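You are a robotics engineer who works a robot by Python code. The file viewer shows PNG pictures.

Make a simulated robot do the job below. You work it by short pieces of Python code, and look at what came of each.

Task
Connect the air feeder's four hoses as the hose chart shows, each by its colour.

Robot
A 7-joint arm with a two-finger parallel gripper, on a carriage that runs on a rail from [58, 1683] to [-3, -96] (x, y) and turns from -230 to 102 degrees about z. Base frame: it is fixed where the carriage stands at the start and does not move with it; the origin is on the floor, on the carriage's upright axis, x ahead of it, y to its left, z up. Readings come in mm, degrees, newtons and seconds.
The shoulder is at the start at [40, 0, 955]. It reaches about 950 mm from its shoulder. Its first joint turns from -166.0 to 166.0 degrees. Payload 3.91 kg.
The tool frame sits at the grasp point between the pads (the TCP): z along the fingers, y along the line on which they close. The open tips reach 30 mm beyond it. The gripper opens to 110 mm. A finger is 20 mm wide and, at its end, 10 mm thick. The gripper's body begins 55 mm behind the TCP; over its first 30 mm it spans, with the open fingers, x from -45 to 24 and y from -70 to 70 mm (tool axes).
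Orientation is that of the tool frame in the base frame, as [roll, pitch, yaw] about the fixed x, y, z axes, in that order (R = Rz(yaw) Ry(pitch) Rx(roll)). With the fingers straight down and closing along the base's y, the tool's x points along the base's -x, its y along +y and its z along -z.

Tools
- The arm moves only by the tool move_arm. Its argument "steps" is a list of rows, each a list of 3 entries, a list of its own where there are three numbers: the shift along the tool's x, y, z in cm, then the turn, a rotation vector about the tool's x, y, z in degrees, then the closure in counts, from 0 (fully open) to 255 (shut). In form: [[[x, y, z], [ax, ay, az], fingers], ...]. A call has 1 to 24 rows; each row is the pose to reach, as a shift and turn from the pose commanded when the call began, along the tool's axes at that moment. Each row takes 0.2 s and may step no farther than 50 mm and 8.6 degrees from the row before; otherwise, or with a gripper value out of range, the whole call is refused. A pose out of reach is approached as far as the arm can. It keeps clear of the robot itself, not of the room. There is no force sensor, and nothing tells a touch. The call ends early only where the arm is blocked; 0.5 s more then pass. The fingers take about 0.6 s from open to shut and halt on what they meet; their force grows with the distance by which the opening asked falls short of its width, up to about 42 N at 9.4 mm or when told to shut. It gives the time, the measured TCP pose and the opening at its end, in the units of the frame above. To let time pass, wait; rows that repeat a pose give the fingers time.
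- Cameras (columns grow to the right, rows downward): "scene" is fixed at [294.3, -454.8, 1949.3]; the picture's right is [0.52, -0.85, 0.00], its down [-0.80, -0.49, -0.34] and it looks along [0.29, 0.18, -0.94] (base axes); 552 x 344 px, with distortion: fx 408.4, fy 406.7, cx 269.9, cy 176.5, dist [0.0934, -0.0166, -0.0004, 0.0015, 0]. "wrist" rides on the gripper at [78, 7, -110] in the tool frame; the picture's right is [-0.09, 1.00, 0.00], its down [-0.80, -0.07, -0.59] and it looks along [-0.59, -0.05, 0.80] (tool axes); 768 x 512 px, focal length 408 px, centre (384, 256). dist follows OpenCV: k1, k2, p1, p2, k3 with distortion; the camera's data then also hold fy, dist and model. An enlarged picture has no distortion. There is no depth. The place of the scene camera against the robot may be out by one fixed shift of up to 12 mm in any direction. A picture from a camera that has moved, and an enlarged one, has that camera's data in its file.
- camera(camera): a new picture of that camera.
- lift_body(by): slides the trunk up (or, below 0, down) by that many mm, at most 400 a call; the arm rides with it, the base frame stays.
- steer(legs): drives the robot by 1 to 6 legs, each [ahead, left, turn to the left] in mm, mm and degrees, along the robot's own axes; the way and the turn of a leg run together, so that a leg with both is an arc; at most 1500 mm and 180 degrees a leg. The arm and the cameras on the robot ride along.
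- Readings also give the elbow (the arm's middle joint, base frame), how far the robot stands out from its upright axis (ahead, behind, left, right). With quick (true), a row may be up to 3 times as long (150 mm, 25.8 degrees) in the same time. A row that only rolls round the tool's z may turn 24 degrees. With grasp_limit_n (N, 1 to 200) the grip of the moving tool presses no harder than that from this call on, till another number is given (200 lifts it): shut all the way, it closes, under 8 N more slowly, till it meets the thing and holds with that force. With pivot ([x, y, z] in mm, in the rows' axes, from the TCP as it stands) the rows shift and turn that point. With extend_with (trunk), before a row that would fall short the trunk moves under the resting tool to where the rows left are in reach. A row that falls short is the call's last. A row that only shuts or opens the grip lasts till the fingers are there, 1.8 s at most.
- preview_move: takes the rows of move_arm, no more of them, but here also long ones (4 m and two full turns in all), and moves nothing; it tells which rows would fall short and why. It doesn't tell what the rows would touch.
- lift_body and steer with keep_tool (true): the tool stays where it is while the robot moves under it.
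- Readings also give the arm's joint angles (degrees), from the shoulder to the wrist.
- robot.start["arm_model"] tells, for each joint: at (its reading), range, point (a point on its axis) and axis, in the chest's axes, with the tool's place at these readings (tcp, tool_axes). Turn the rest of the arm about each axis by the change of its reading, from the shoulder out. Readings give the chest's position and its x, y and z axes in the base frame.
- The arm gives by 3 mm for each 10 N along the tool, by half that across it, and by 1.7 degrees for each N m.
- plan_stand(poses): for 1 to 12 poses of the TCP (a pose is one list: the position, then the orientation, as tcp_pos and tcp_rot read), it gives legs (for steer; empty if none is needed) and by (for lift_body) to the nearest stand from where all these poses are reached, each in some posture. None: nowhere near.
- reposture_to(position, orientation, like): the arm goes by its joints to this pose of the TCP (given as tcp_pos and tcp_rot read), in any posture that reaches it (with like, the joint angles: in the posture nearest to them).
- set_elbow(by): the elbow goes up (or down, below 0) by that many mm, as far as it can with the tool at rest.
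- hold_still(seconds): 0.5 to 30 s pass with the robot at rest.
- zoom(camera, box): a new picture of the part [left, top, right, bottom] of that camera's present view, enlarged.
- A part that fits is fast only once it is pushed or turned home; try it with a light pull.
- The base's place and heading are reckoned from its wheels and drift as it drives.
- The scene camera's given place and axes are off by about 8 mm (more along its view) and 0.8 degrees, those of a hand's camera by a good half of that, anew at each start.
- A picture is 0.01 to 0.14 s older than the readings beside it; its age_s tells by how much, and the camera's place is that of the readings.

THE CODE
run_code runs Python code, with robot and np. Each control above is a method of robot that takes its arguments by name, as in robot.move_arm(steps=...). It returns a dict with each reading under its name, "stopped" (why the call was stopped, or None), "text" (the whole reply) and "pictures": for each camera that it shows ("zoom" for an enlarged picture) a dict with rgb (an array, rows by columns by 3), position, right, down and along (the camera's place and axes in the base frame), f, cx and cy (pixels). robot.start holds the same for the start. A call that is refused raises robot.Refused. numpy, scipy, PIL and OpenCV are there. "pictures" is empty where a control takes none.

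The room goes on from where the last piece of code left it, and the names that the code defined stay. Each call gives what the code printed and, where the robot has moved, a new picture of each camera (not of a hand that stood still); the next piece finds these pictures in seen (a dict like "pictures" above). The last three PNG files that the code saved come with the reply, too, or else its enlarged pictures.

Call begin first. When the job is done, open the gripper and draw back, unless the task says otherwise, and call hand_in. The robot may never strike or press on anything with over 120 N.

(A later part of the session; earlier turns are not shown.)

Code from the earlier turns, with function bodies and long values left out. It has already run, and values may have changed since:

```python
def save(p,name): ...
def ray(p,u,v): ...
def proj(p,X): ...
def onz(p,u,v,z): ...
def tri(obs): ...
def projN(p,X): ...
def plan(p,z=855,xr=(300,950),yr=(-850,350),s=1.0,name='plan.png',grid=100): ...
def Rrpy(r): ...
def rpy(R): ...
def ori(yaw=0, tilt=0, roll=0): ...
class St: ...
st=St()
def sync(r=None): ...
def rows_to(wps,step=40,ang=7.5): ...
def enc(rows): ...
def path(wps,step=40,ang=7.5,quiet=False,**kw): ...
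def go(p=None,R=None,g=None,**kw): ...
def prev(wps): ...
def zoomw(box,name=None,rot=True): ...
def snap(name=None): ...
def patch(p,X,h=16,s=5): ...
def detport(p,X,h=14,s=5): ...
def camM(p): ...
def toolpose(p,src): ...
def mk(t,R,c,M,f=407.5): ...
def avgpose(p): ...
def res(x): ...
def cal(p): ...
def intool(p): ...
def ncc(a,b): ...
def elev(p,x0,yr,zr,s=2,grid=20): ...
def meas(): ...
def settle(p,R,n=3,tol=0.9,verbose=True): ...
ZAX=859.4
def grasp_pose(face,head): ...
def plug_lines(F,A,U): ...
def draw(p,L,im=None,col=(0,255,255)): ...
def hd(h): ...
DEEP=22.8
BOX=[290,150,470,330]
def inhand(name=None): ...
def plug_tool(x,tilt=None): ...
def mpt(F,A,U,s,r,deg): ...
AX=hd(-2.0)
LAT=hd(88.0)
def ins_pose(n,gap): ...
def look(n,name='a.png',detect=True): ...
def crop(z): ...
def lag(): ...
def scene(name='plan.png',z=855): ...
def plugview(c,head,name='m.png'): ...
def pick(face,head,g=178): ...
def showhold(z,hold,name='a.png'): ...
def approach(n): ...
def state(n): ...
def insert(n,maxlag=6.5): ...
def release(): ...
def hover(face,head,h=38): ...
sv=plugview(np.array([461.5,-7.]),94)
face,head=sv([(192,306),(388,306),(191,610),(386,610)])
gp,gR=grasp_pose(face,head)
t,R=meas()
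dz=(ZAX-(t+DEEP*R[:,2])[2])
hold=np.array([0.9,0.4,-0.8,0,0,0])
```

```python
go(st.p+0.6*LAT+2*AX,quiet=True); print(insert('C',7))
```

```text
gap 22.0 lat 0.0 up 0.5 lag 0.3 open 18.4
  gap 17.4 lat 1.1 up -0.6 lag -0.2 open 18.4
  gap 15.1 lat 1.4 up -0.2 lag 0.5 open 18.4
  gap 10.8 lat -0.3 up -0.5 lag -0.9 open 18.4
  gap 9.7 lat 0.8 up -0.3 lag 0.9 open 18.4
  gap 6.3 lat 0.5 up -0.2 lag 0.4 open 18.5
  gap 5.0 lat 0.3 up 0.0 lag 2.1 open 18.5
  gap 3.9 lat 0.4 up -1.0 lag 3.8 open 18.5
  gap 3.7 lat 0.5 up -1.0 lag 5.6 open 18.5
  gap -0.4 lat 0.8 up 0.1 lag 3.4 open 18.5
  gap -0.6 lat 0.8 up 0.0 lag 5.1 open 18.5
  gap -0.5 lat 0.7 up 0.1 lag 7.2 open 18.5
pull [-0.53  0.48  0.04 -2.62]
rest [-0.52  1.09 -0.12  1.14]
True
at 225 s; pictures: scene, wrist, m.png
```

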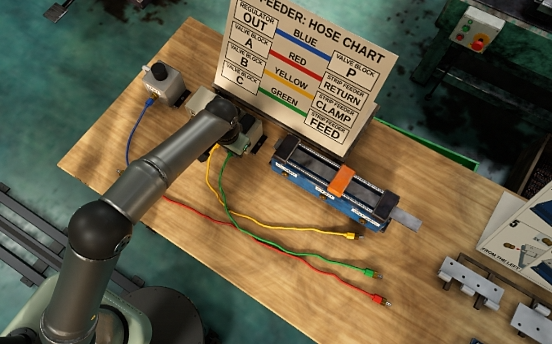

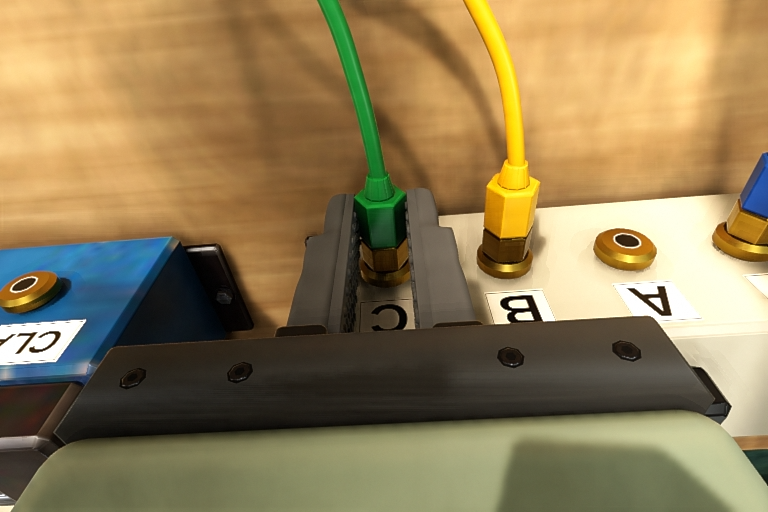

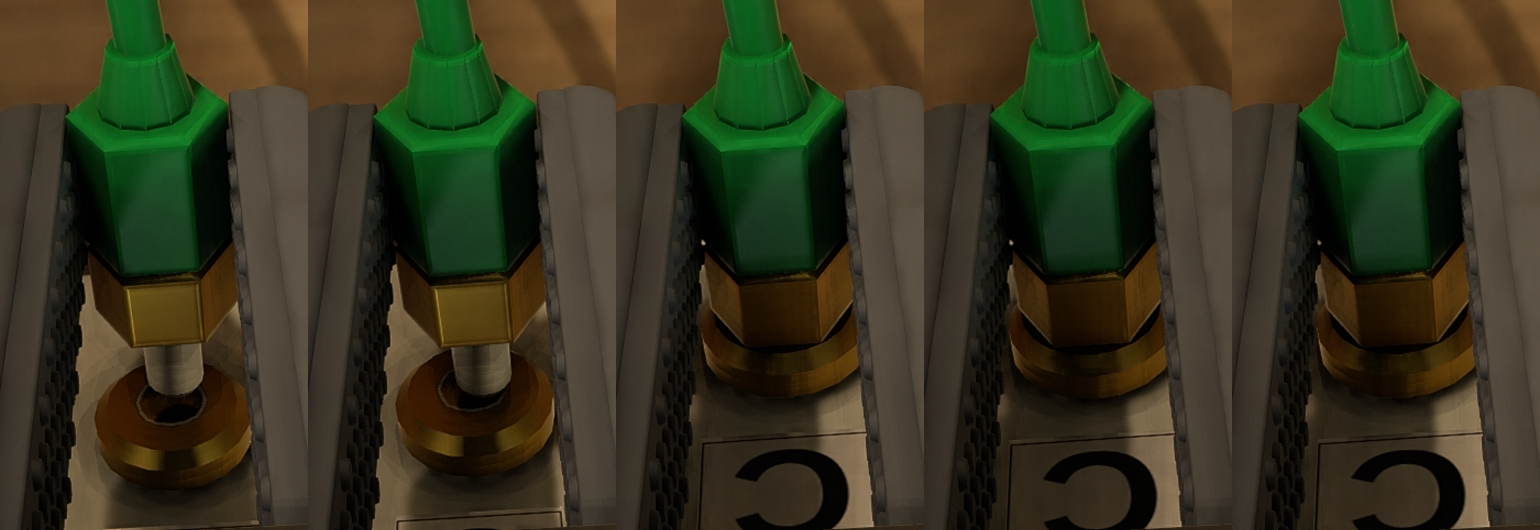

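```python
release()
path([([500,-20,1030],ori(45,3)),([430,130,1030],ori(90,3))],step=25)
p=cal(snap()); plan(p,z=857,xr=(340,560),yr=(0,220),s=4,name='a.png',grid=20); scene('b.png');
```

```text
t 228.0 tcp [585.8, -126.2, 995.4] err [-0.27  1.06 -1.15] angerr [ 0.28  0.1  -0.25] open 31.7 q [12.4, 24.8, 11.1, 86.7, -4.8, 66.1, 1.5]
t 231.2 tcp [431.6, 129.8, 1028.4] err [ 1.6 -0.2 -1.6] angerr [ 0.1  -0.2  -0.01] open 31.7 q [2.8, 10.6, 34.2, 103.3, -3.6, 66.3, -57.8]
at 231 s; pictures: scene, wrist, a.png, b.png
```

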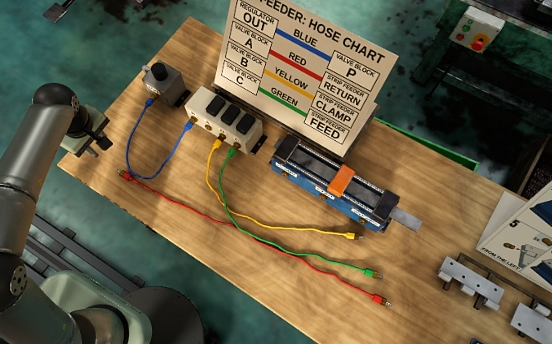

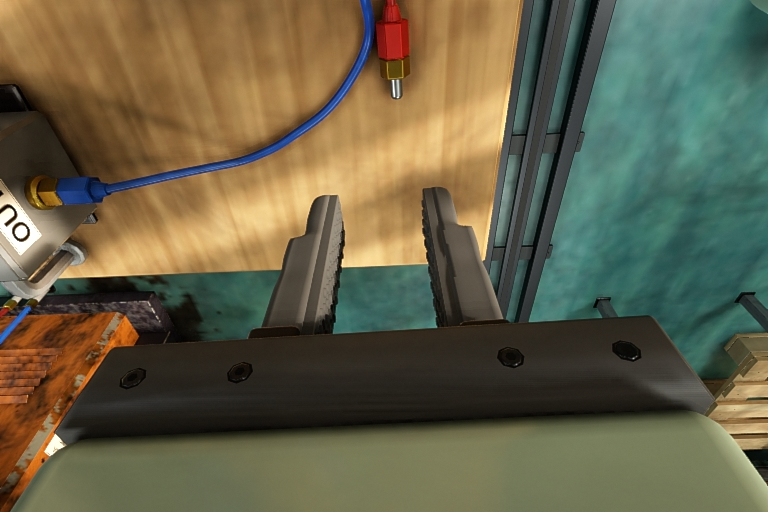

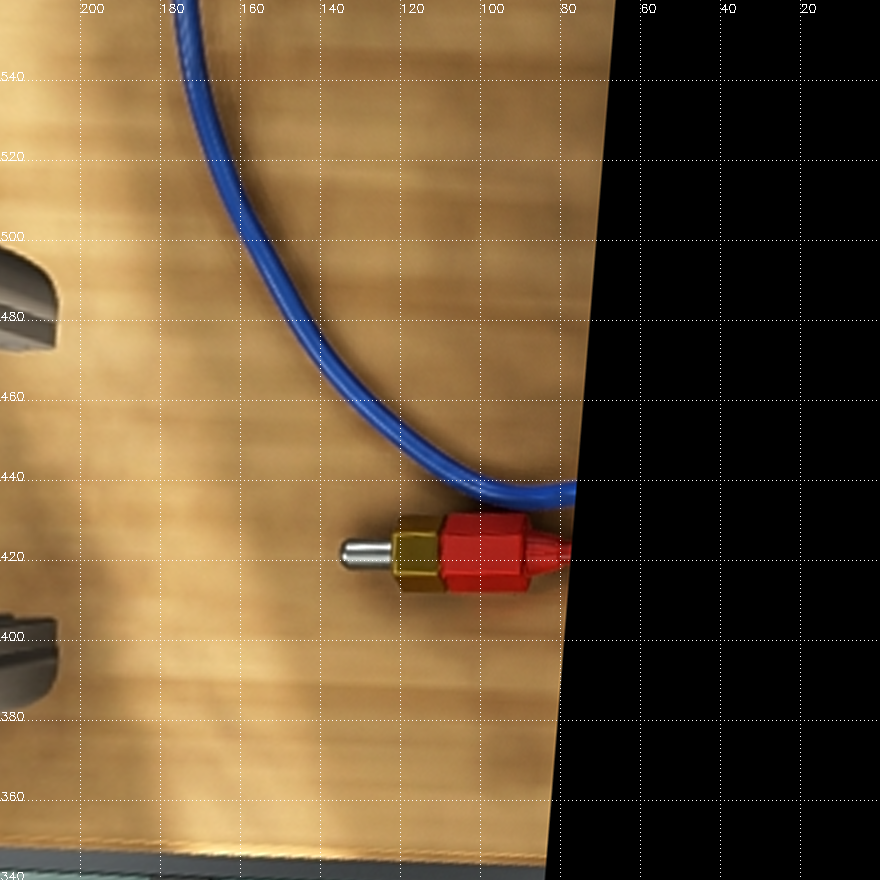

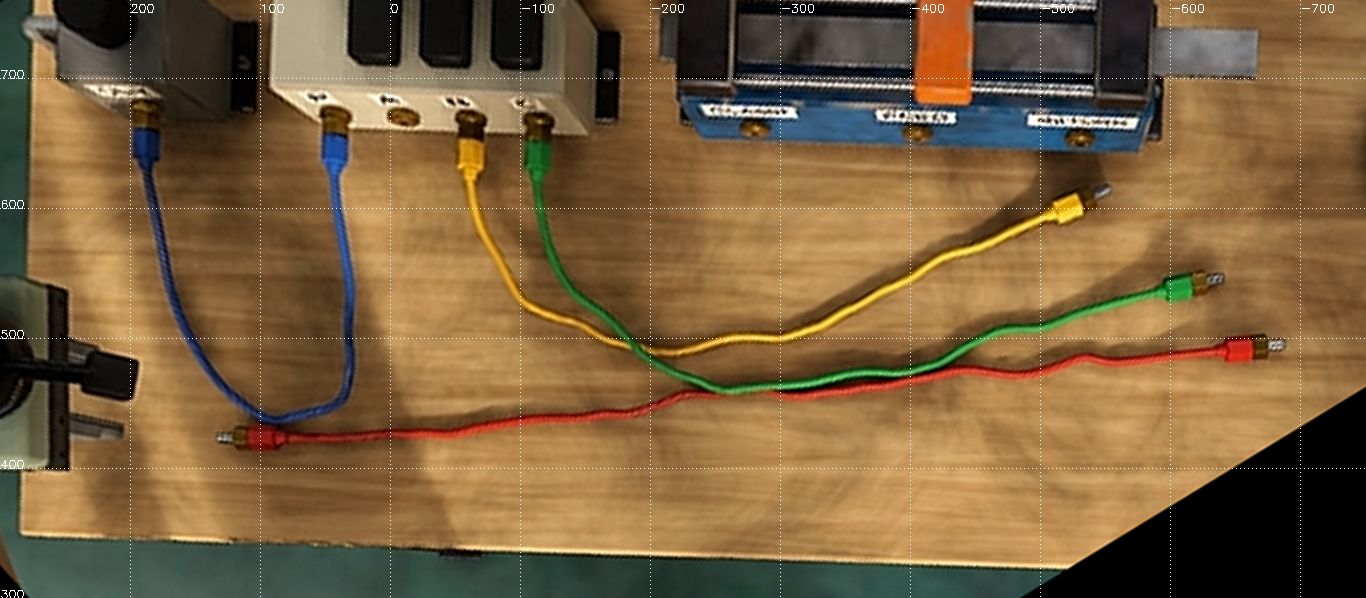

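```python
Rg=ori(90,3)
go([421.5,150,910],Rg,176,step=20); settle([421.5,150,910],Rg,n=2)
go(st.p+[0,0,-25],step=7); settle([421.5,150,883],Rg,n=3,tol=0.7)
go(st.p+[0,-25,0],step=5); save(snap(),'a.png')
go(st.p+[0,-24,0],step=5)
sv=plugview(np.array([421.7,119.5]),90)
```

```text
t 233.0 tcp [421.3, 150.9, 910.5] err [-0.2  0.9  0.5] angerr [ 0.1  -0.1  -0.11] open 34.4 q [-0.7, 19.8, 35.4, 113.4, -11.7, 49.0, -48.2]
  settle [-0.25 -1.1  -0.11] [-0.15  0.08  0.17]
  settle [-0.38 -0.54  0.19] [-0.11  0.12  0.14]
t 234.5 tcp [421.4, 151.7, 885.0] err [0.1  2.58 0.09] angerr [ 0.2  -0.15 -0.22] open 34.4 q [-1.8, 22.2, 34.2, 114.9, -13.7, 45.5, -46.8]
  settle [-0.05 -1.28 -1.87] [-0.16  0.05  0.1 ]
  settle [-0.56  0.   -0.66] [-0.11  0.15  0.02]
t 236.5 tcp [422.5, 122.5, 883.1] err [ 1.25 -0.6  -0.31] angerr [ 0.32 -0.29 -0.2 ] open 34.4 q [1.8, 20.7, 34.2, 117.4, -12.6, 44.3, -50.6]
t 238.0 tcp [421.8, 101.8, 881.8] err [ 0.55  2.7  -1.61] angerr [ 0.32 -0.29 -0.2 ] open 34.4 q [5.0, 19.3, 34.2, 119.3, -11.6, 43.6, -54.3]
at 238 s; pictures: scene, wrist, a.png, m.png
```

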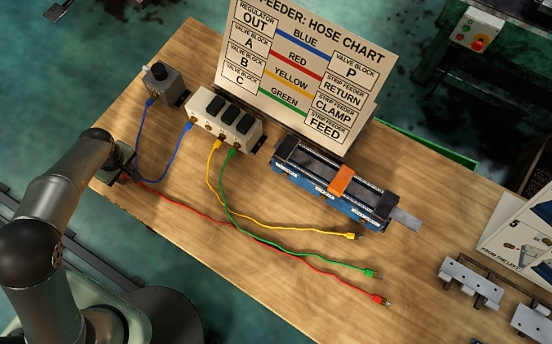

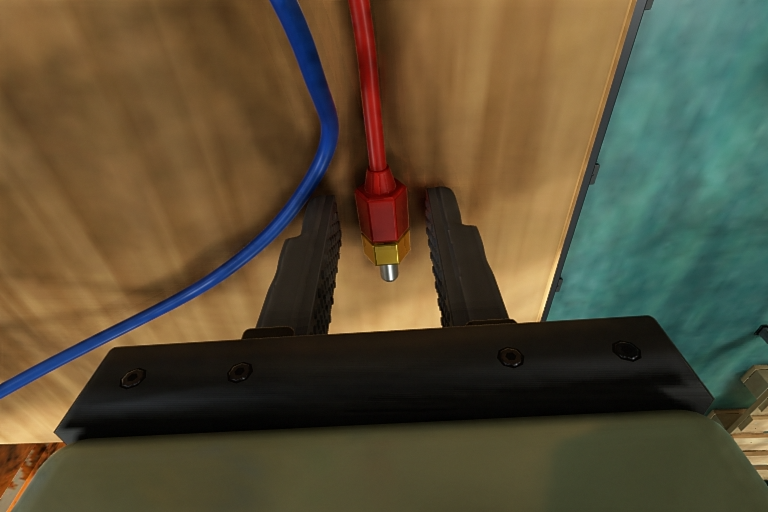

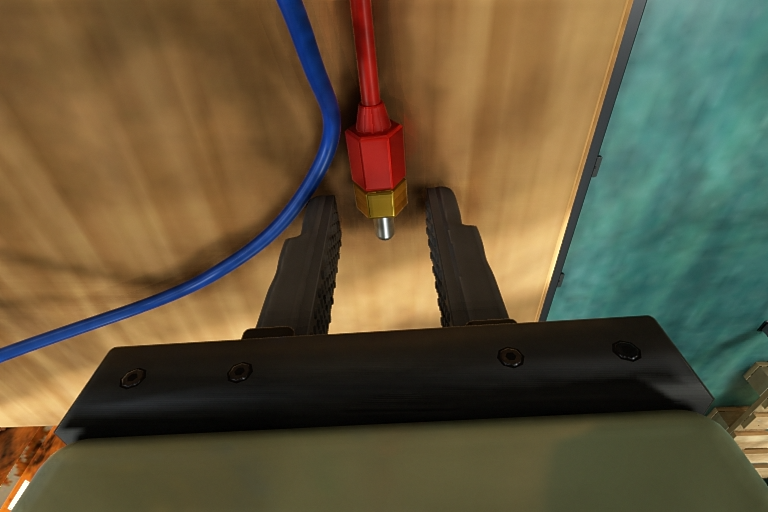

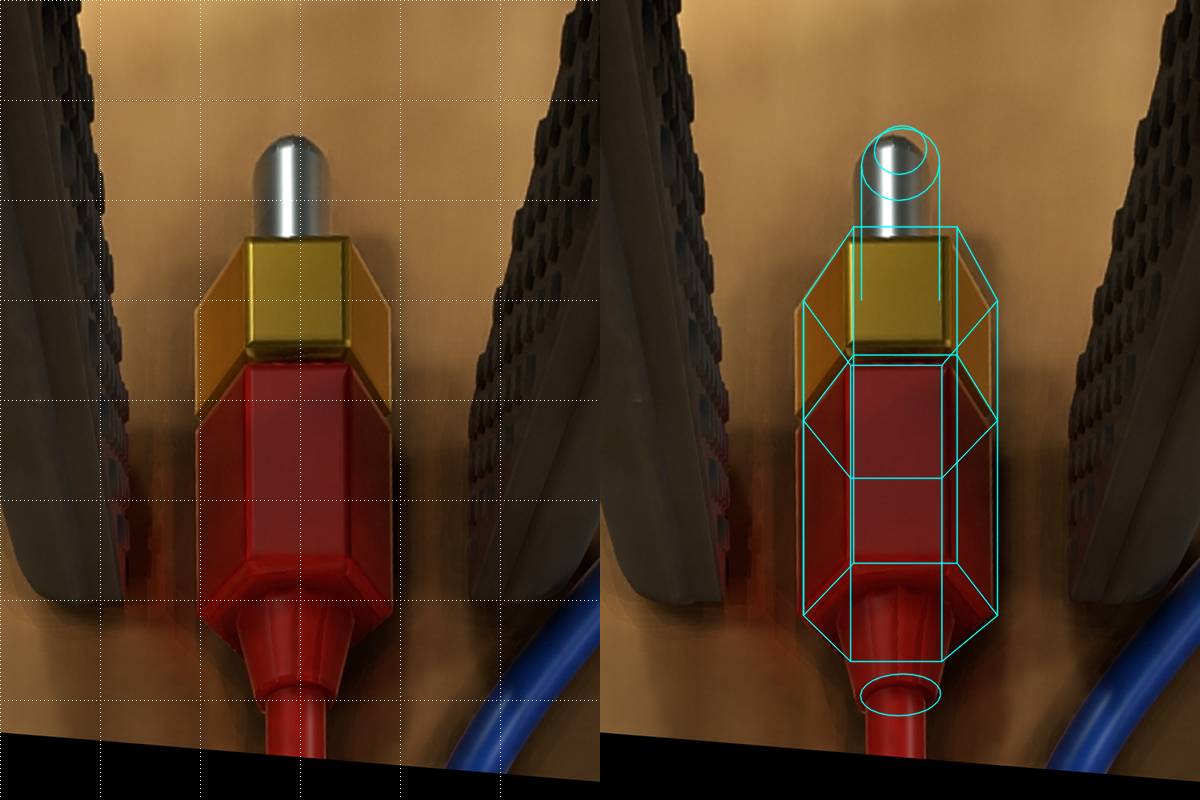

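```python
def close_here(face,head,away=(0,0)):
    global hold
    gp,gR=grasp_pose(face,head); print(gp)
    t,R=meas(); go(st.p+(gp-t)*[1,1,0.5],gR,step=3); settle(gp,gR,tol=0.8,n=3)
    go(g=255,grasp_limit_n=20); go(quiet=True)
    t,R=meas(); dz=(ZAX-(t+DEEP*R[:,2])[2]); print('plug height in hold',dz)
    go(st.p+[*away,12],step=3)
    hold=np.array([0.8,0.4,dz,0,0,0]); showhold(zoomw(BOX),hold)
face,head=sv([(195,309),(391,309),(197,613),(393,612)])
close_here(face,head)
```

```text
len 30.350658971429265 w 19.600000000000023 19.600255100380732
[421.   118.92 859.4 ] 90.37756145089281
[421.13  98.73 882.17]
t 238.6 tcp [421.0, 97.7, 882.1] err [ 0.57  0.86 -1.12] angerr [ 0.1  -0.1   0.22] open 34.4 q [5.4, 19.1, 34.3, 119.6, -11.5, 43.5, -55.0]
  settle [0.16 1.27 0.27] [-0.11  0.04 -0.13]
  settle [0.21 1.17 0.27] [-0.11  0.04 -0.13]
  settle [-0.92 -1.16 -0.15] [-0.08  0.11  0.3 ]
t 241.1 tcp [421.1, 99.1, 882.5] err [ 1.12  1.23 -1.03] angerr [ 0.31 -0.13  0.19] open 18.6 q [5.2, 19.1, 34.4, 119.6, -11.5, 43.5, -54.9]
plug height in hold -0.6060277364072135
t 242.7 tcp [421.1, 97.7, 896.1] err [ 1.12 -0.17  0.57] angerr [ 0.31 -0.03  0.2 ] open 18.6 q [6.0, 17.8, 34.9, 118.9, -10.2, 45.4, -56.0]
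at 243 s; pictures: scene, wrist, a.png
```

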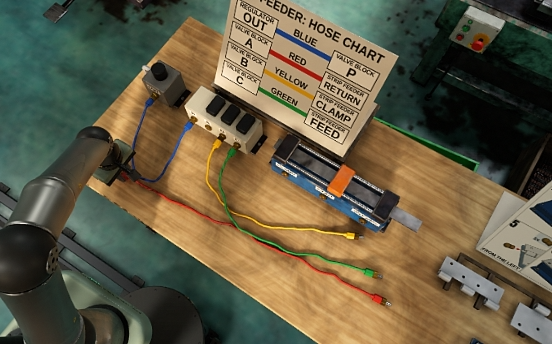

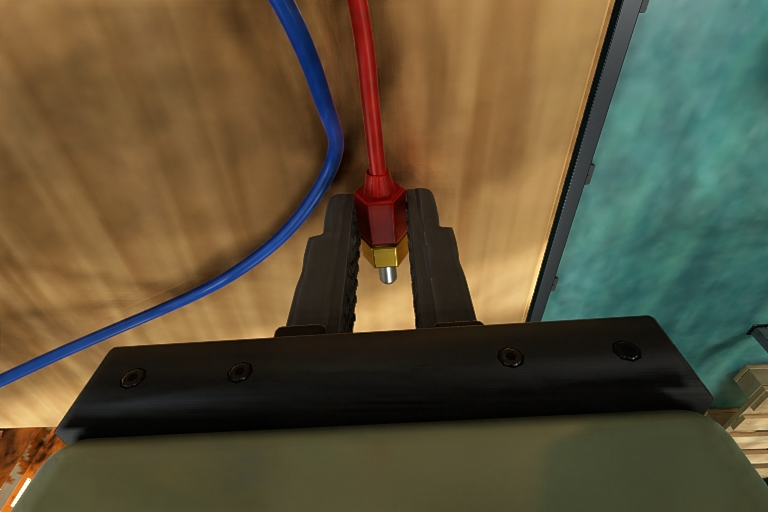

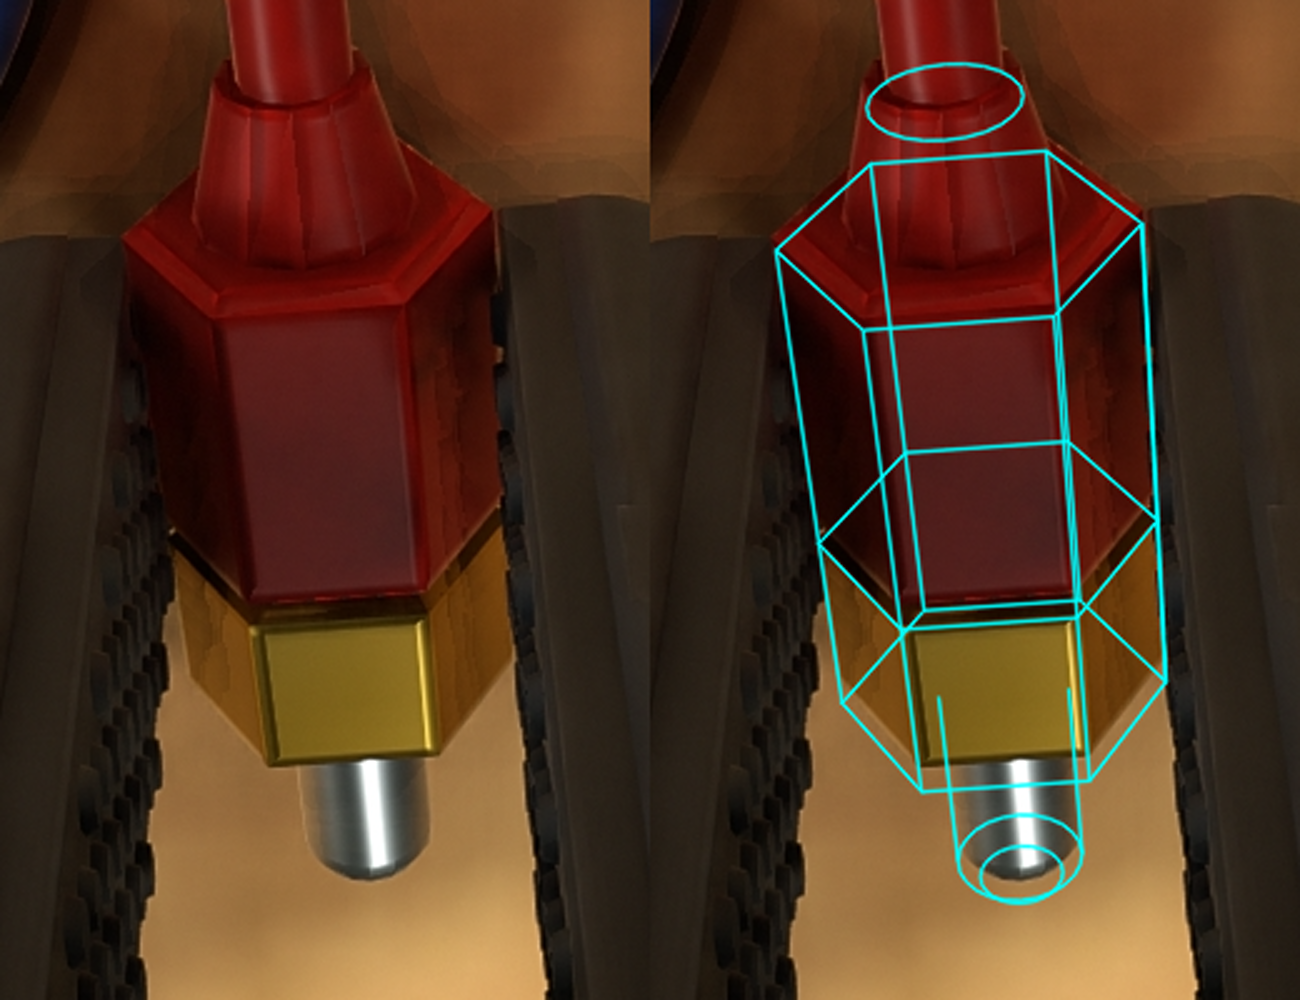

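```python
hold=np.array([-0.8,0.3,-0.6,0,0,0])
path([([421,95,950],ori(90,3)),([480,75,975],ori(65,3)),([545,25,975],ori(30,3)),([582,-22,960],ori(0,3)),([592,-26,930],ori(-2,3))],step=13,ang=5)
scene('b.png'); showhold(zoomw(BOX),hold,'c.png')
approach('A');
```

```text
t 248.7 tcp [591.4, -24.6, 927.9] err [-0.6  1.4 -2.1] angerr [ 0.3  -0.11  0.32] open 18.6 q [2.1, 29.2, 11.8, 91.1, -7.1, 57.3, 13.4]
t 249.4 tcp [599.7, -24.6, 922.8] err [ 2.24  1.78 -1.43] angerr [ 0.3  -0.11  0.32] open 18.6 q [2.0, 30.6, 11.6, 89.8, -7.3, 57.2, 13.3]
  settle [-1.85 -1.69  0.96] [-0.28  0.11 -0.27]
  settle [ 0.07 -0.52  1.17] [-0.25  0.1   0.28]
t 251.2 tcp [606.3, -27.6, 925.3] err [ 2.28  0.82 -0.64] angerr [ 0.48  0.15 -0.3 ] open 18.6 q [1.8, 31.5, 11.3, 87.8, -7.4, 58.7, 13.6]
by pose: gap 23.3 lat -0.43 up 0.67 yaw -0.3 pitch -0.3 | by sight (0.61): lat -0.63 up -0.52
at 251 s; pictures: scene, wrist, b.png, c.png, a.png
```

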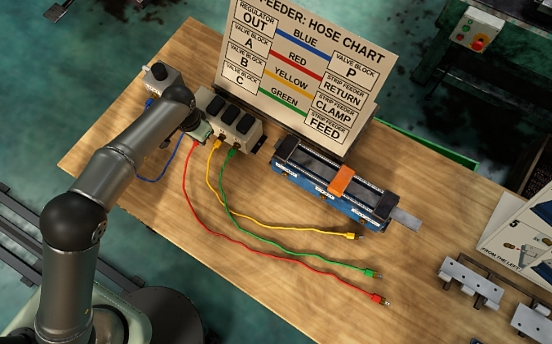

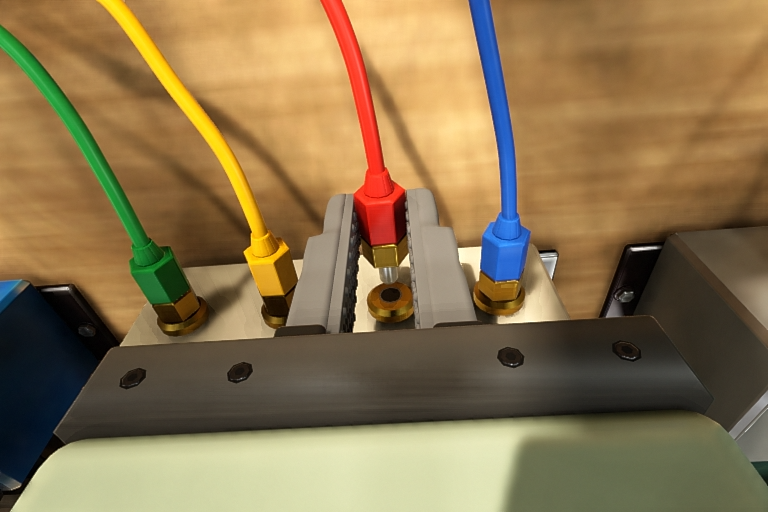

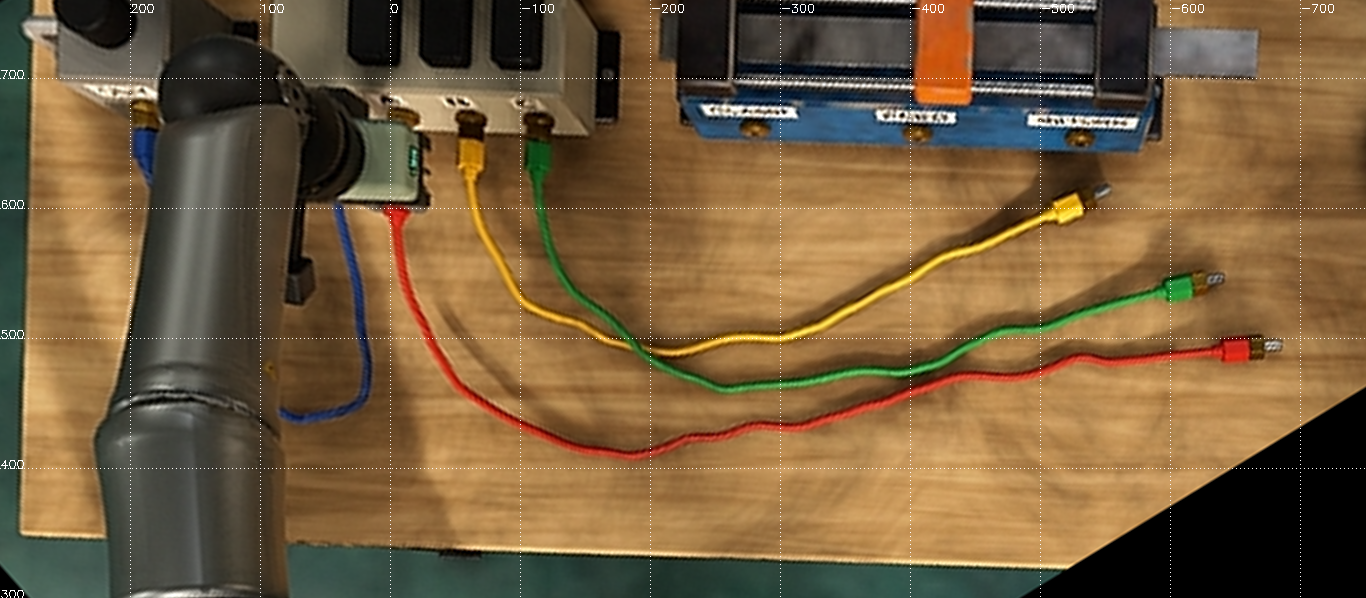

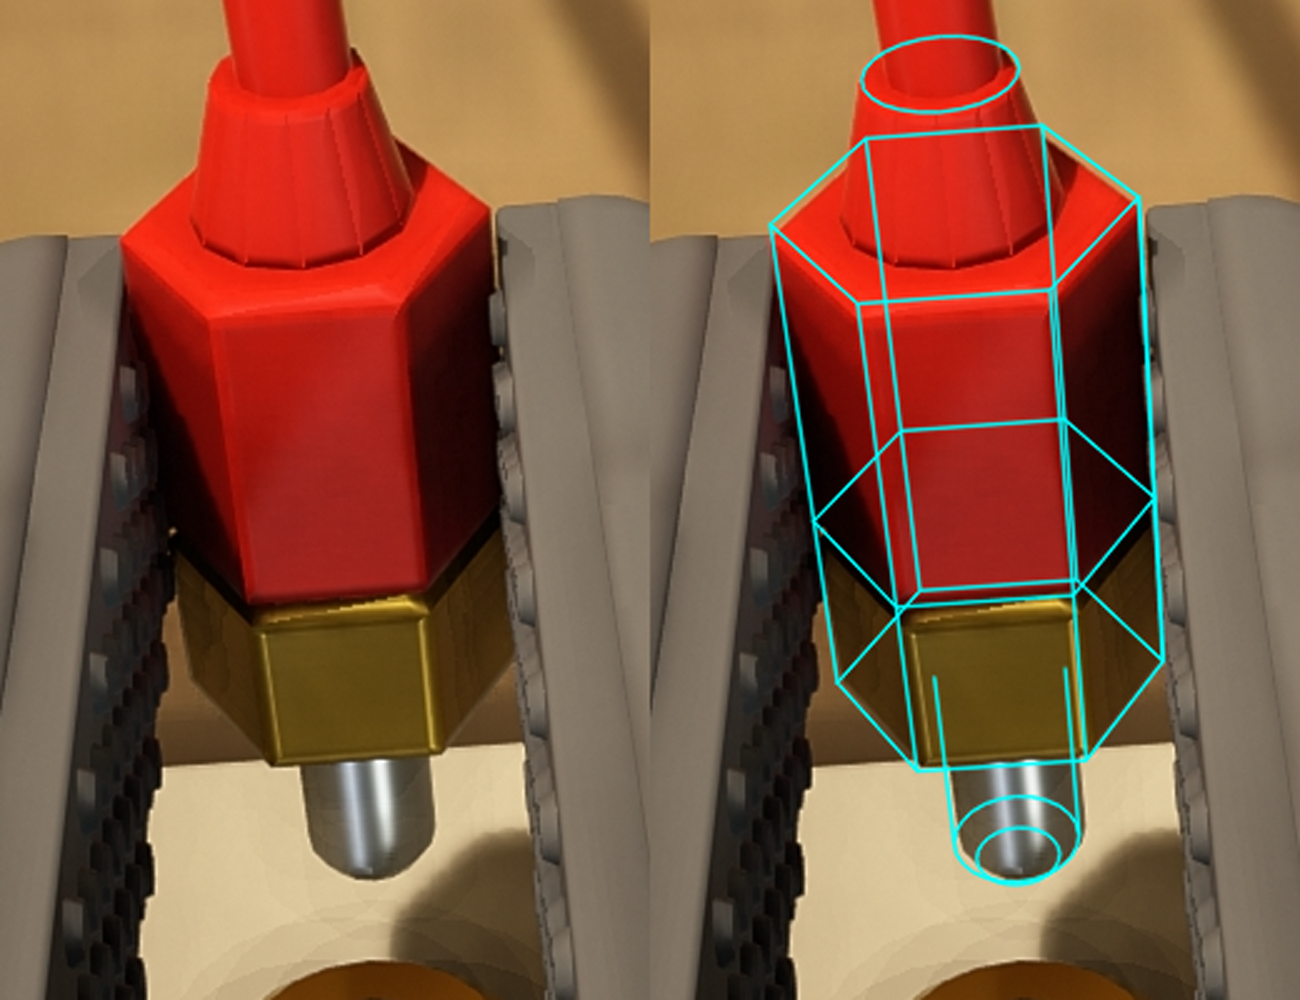

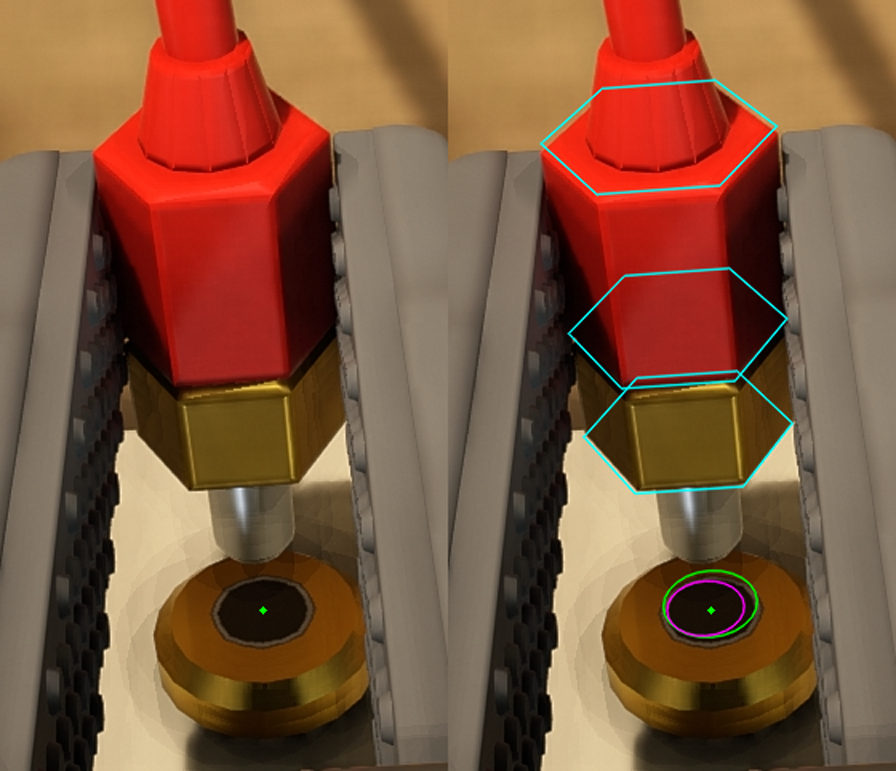

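```python
go(st.p+0.2*LAT+2*AX+[0,0,0.3],quiet=True); print(insert('A',7))
```

```text
gap 22.9 lat -0.4 up 0.2 lag -0.6 open 18.6
  gap 18.5 lat -0.4 up 0.3 lag -1.0 open 18.6
  gap 15.9 lat -0.0 up -0.1 lag -0.6 open 18.6
  gap 12.2 lat -1.9 up 0.8 lag -1.3 open 18.6
  gap 10.6 lat 0.0 up -0.2 lag -0.0 open 18.6
  gap 9.1 lat 0.3 up -0.7 lag 1.5 open 18.6
  gap 6.8 lat -0.2 up -0.3 lag 2.4 open 18.5
  gap 4.9 lat 0.5 up 0.4 lag 3.3 open 18.5
  gap 2.8 lat 0.6 up 0.5 lag 4.0 open 18.5
  gap -0.8 lat 0.3 up -0.2 lag 2.4 open 18.5
  gap -0.7 lat -0.7 up -0.0 lag 4.5 open 18.5
  gap -1.0 lat -0.2 up 0.3 lag 6.2 open 18.5
  gap -0.5 lat 0.7 up -0.9 lag 7.6 open 18.5
pull [-1.07  0.13 -0.47 -2.94]
rest [-1.4   0.7  -0.07  0.53]
True
at 263 s; pictures: scene, wrist, m.png
```

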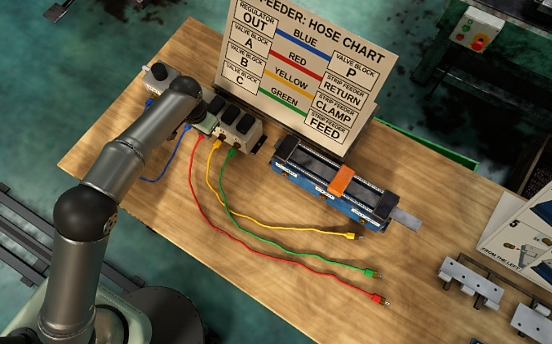

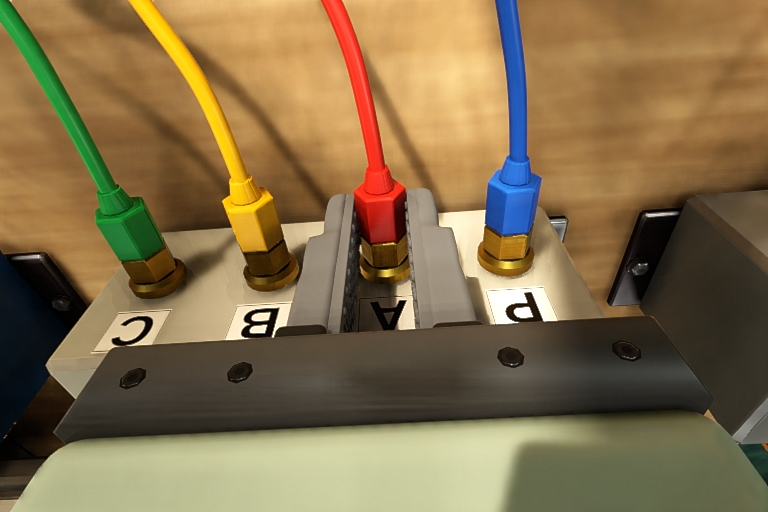

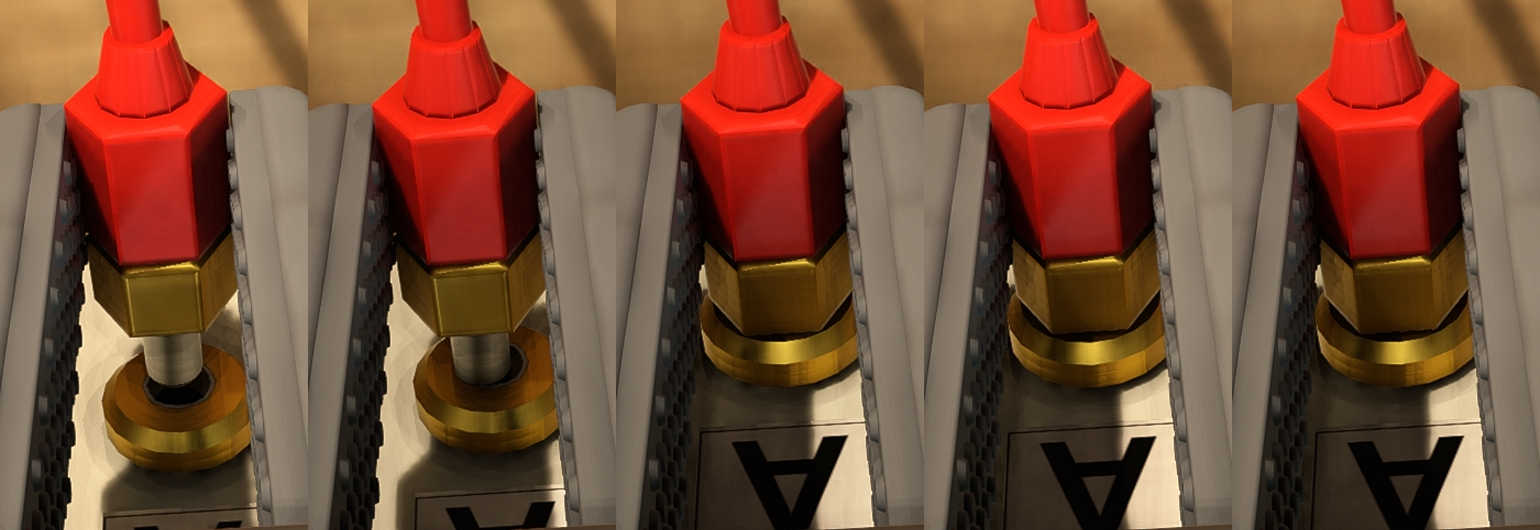

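```python
release()
path([([560,-250,1020],ori(-2,10)),([585,-520,980],ori(-2,15))],step=30)
p=cal(snap()); plan(p,z=858,xr=(480,660),yr=(-680,-420),s=4,name='a.png',grid=20)
prev([([540,-605,950],ori(-80,3)),([540,-605,882],ori(-80,3))])
prev([([490,-652,950],ori(-86,3)),([490,-652,882],ori(-86,3))])
prev([([600,-526,924],ori(-2,3)),([620,-527,924],ori(-2,3))])
```

```text
t 265.8 tcp [591.1, -30.2, 995.6] err [-0.45 -1.01 -0.64] angerr [ 0.67 -0.05  0.01] open 31.5 q [2.3, 25.7, 11.6, 85.4, -5.8, 66.6, 12.0]
t 269.8 tcp [584.5, -518.8, 975.9] err [-0.5  1.2 -4.1] angerr [ 0.19 -0.11  0.35] open 31.5 q [44.4, 45.3, 6.9, 55.9, 4.9, 67.3, -39.8]
every row is in reach
every row is in reach
every row is in reach
at 270 s; pictures: scene, wrist, a.png
```

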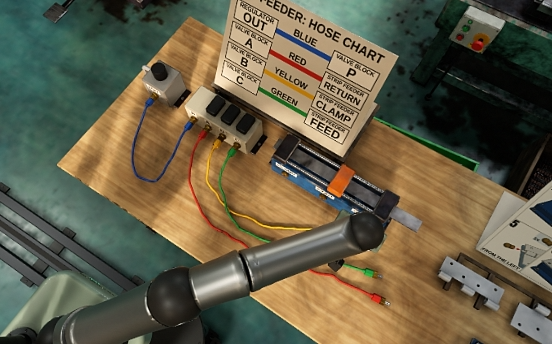

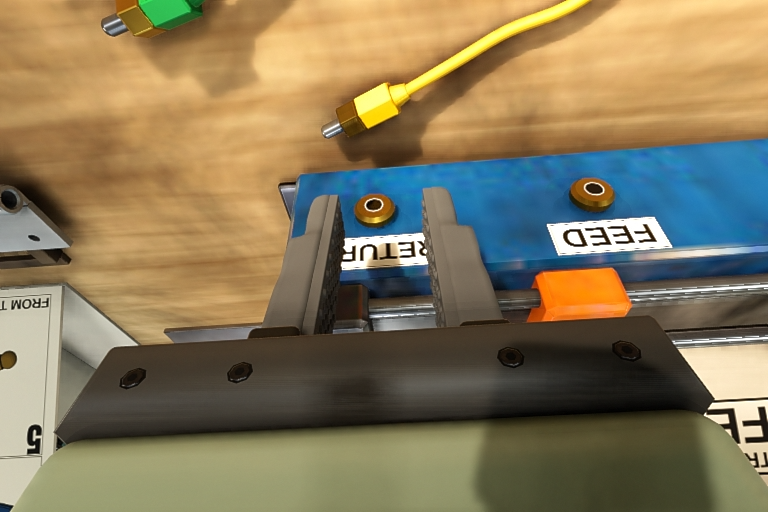

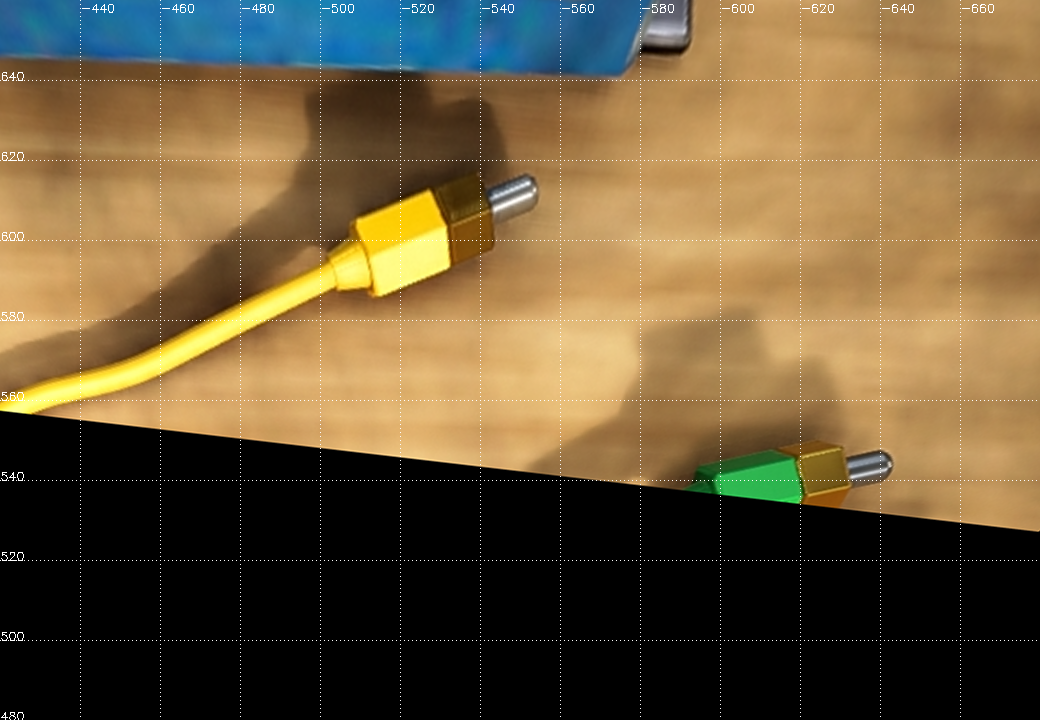

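```python
Rp=ori(-2,22)
go([610,-487,940],Rp,255,step=15); settle([612,-487,940],Rp,n=2)
go(st.p+[0,0,-52],step=10); settle([613,-487,886],Rp,n=2)
go(st.p+[0,-34,0],step=7); save(snap(),'a.png')
go(st.p+[-55,0,0],step=7)
go(st.p+[7,0,0],step=7); go(st.p+[0,0,70],step=20)
p=cal(snap()); plan(p,z=859,xr=(480,660),yr=(-680,-420),s=4,name='b.png',grid=20);
```

```text
t 271.1 tcp [611.4, -487.8, 936.1] err [ 1.4 -0.8 -3.9] angerr [ 0.37  0.09 -0.45] open 0.0 q [43.9, 43.5, 9.4, 67.2, 8.3, 52.2, -39.9]
  settle [1.09 0.15 4.25] [-0.42 -0.05  0.37]
  settle [ 1.1  -0.39  0.2 ] [-0.04  0.25 -0.13]
t 273.8 tcp [612.3, -486.6, 887.4] err [ 0.55  0.59 -4.16] angerr [ 0.13 -0.14  0.05] open 0.0 q [43.9, 46.1, 9.5, 70.5, 8.1, 46.3, -41.4]
  settle [ 1.44 -0.17 -1.17] [ 0.18 -0.08 -0.18]
  settle [-0.09 -0.82  0.45] [ 0.18 -0.11 -0.21]
t 275.8 tcp [613.3, -521.1, 886.5] err [ 0.4   0.23 -4.13] angerr [0.01 0.02 0.18] open 0.0 q [45.5, 50.2, 9.4, 62.9, 8.0, 50.3, -43.1]
t 277.8 tcp [559.2, -521.8, 885.7] err [ 1.3  -0.47 -4.93] angerr [-0.08 -0.08  0.15] open 0.0 q [50.6, 43.4, 11.0, 75.7, 9.5, 45.1, -47.8]
t 278.6 tcp [566.4, -520.5, 886.2] err [ 1.5   0.83 -4.43] angerr [-0.08  0.02  0.15] open 0.0 q [49.9, 44.1, 10.8, 74.4, 9.3, 45.7, -47.2]
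t 279.9 tcp [566.0, -522.6, 956.1] err [ 1.1  -1.27 -4.53] angerr [-0.08  0.02  0.15] open 0.0 q [49.6, 40.7, 10.3, 68.9, 8.9, 54.3, -45.2]
at 280 s; pictures: scene, wrist, a.png, b.png
```

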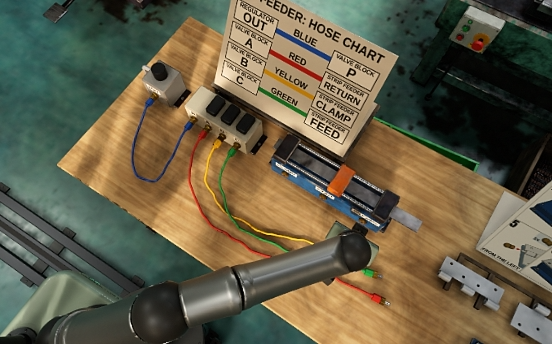

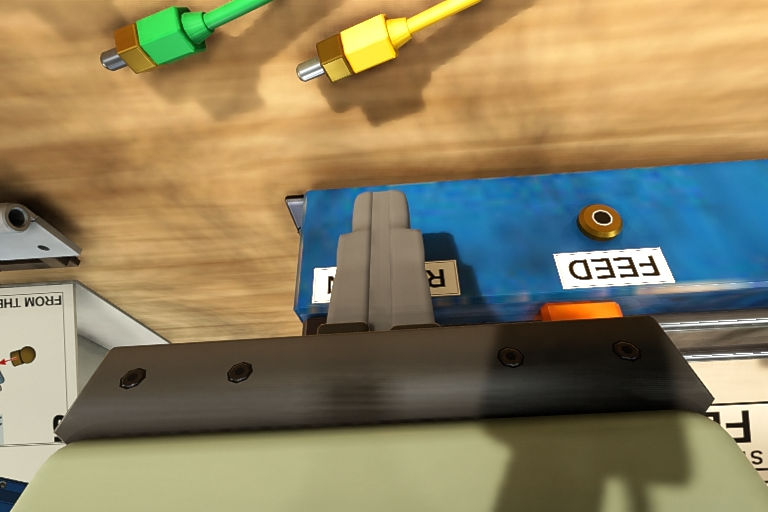

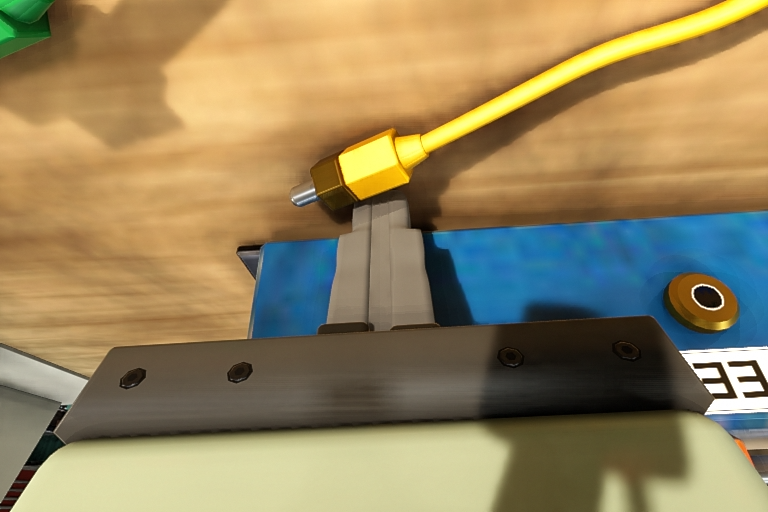

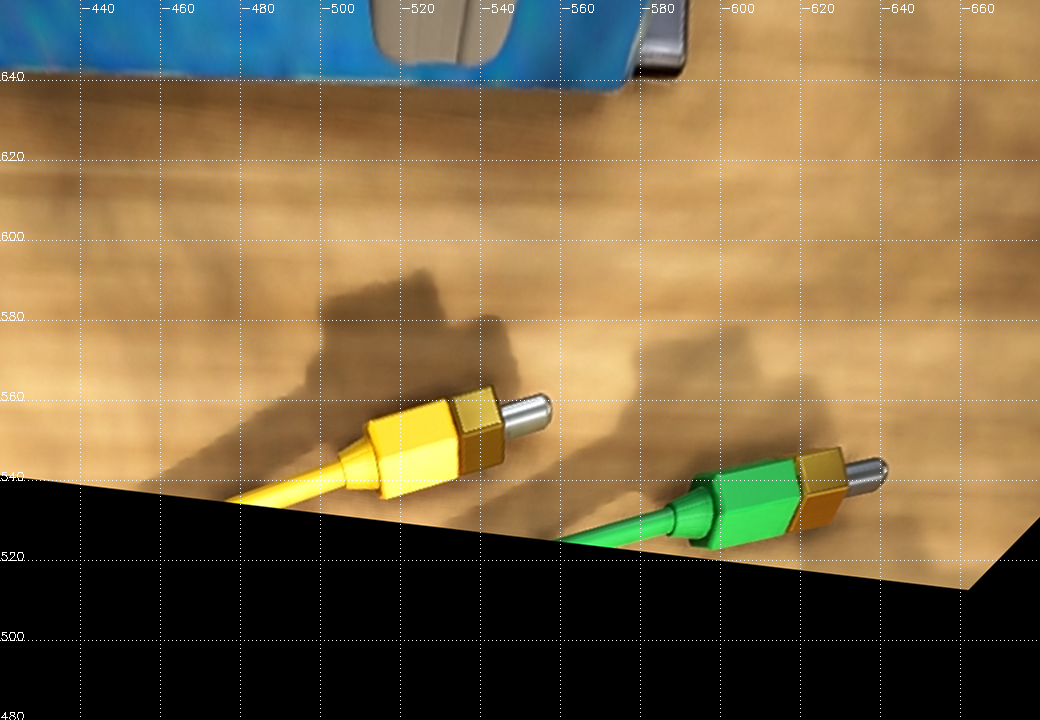

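```python
path([([548,-520,985],ori(-20,10),178),([548,-525,960],ori(-74,3),178)],step=20)
sv=hover((554,-544.5),-74,h=42)
```

```text
t 282.5 tcp [547.2, -525.0, 955.6] err [-0.8  0.  -4.4] angerr [ 0.34 -0.11  0.11] open 33.3 q [34.6, 47.8, -12.2, 53.9, 7.9, 76.7, 29.4]
t 283.4 tcp [548.2, -525.6, 918.8] err [-0.23 -0.51 -5.37] angerr [ 0.34 -0.11  0.01] open 33.3 q [34.3, 48.9, -12.1, 57.8, 8.1, 71.7, 29.3]
at 283 s; pictures: scene, wrist, m.png
```

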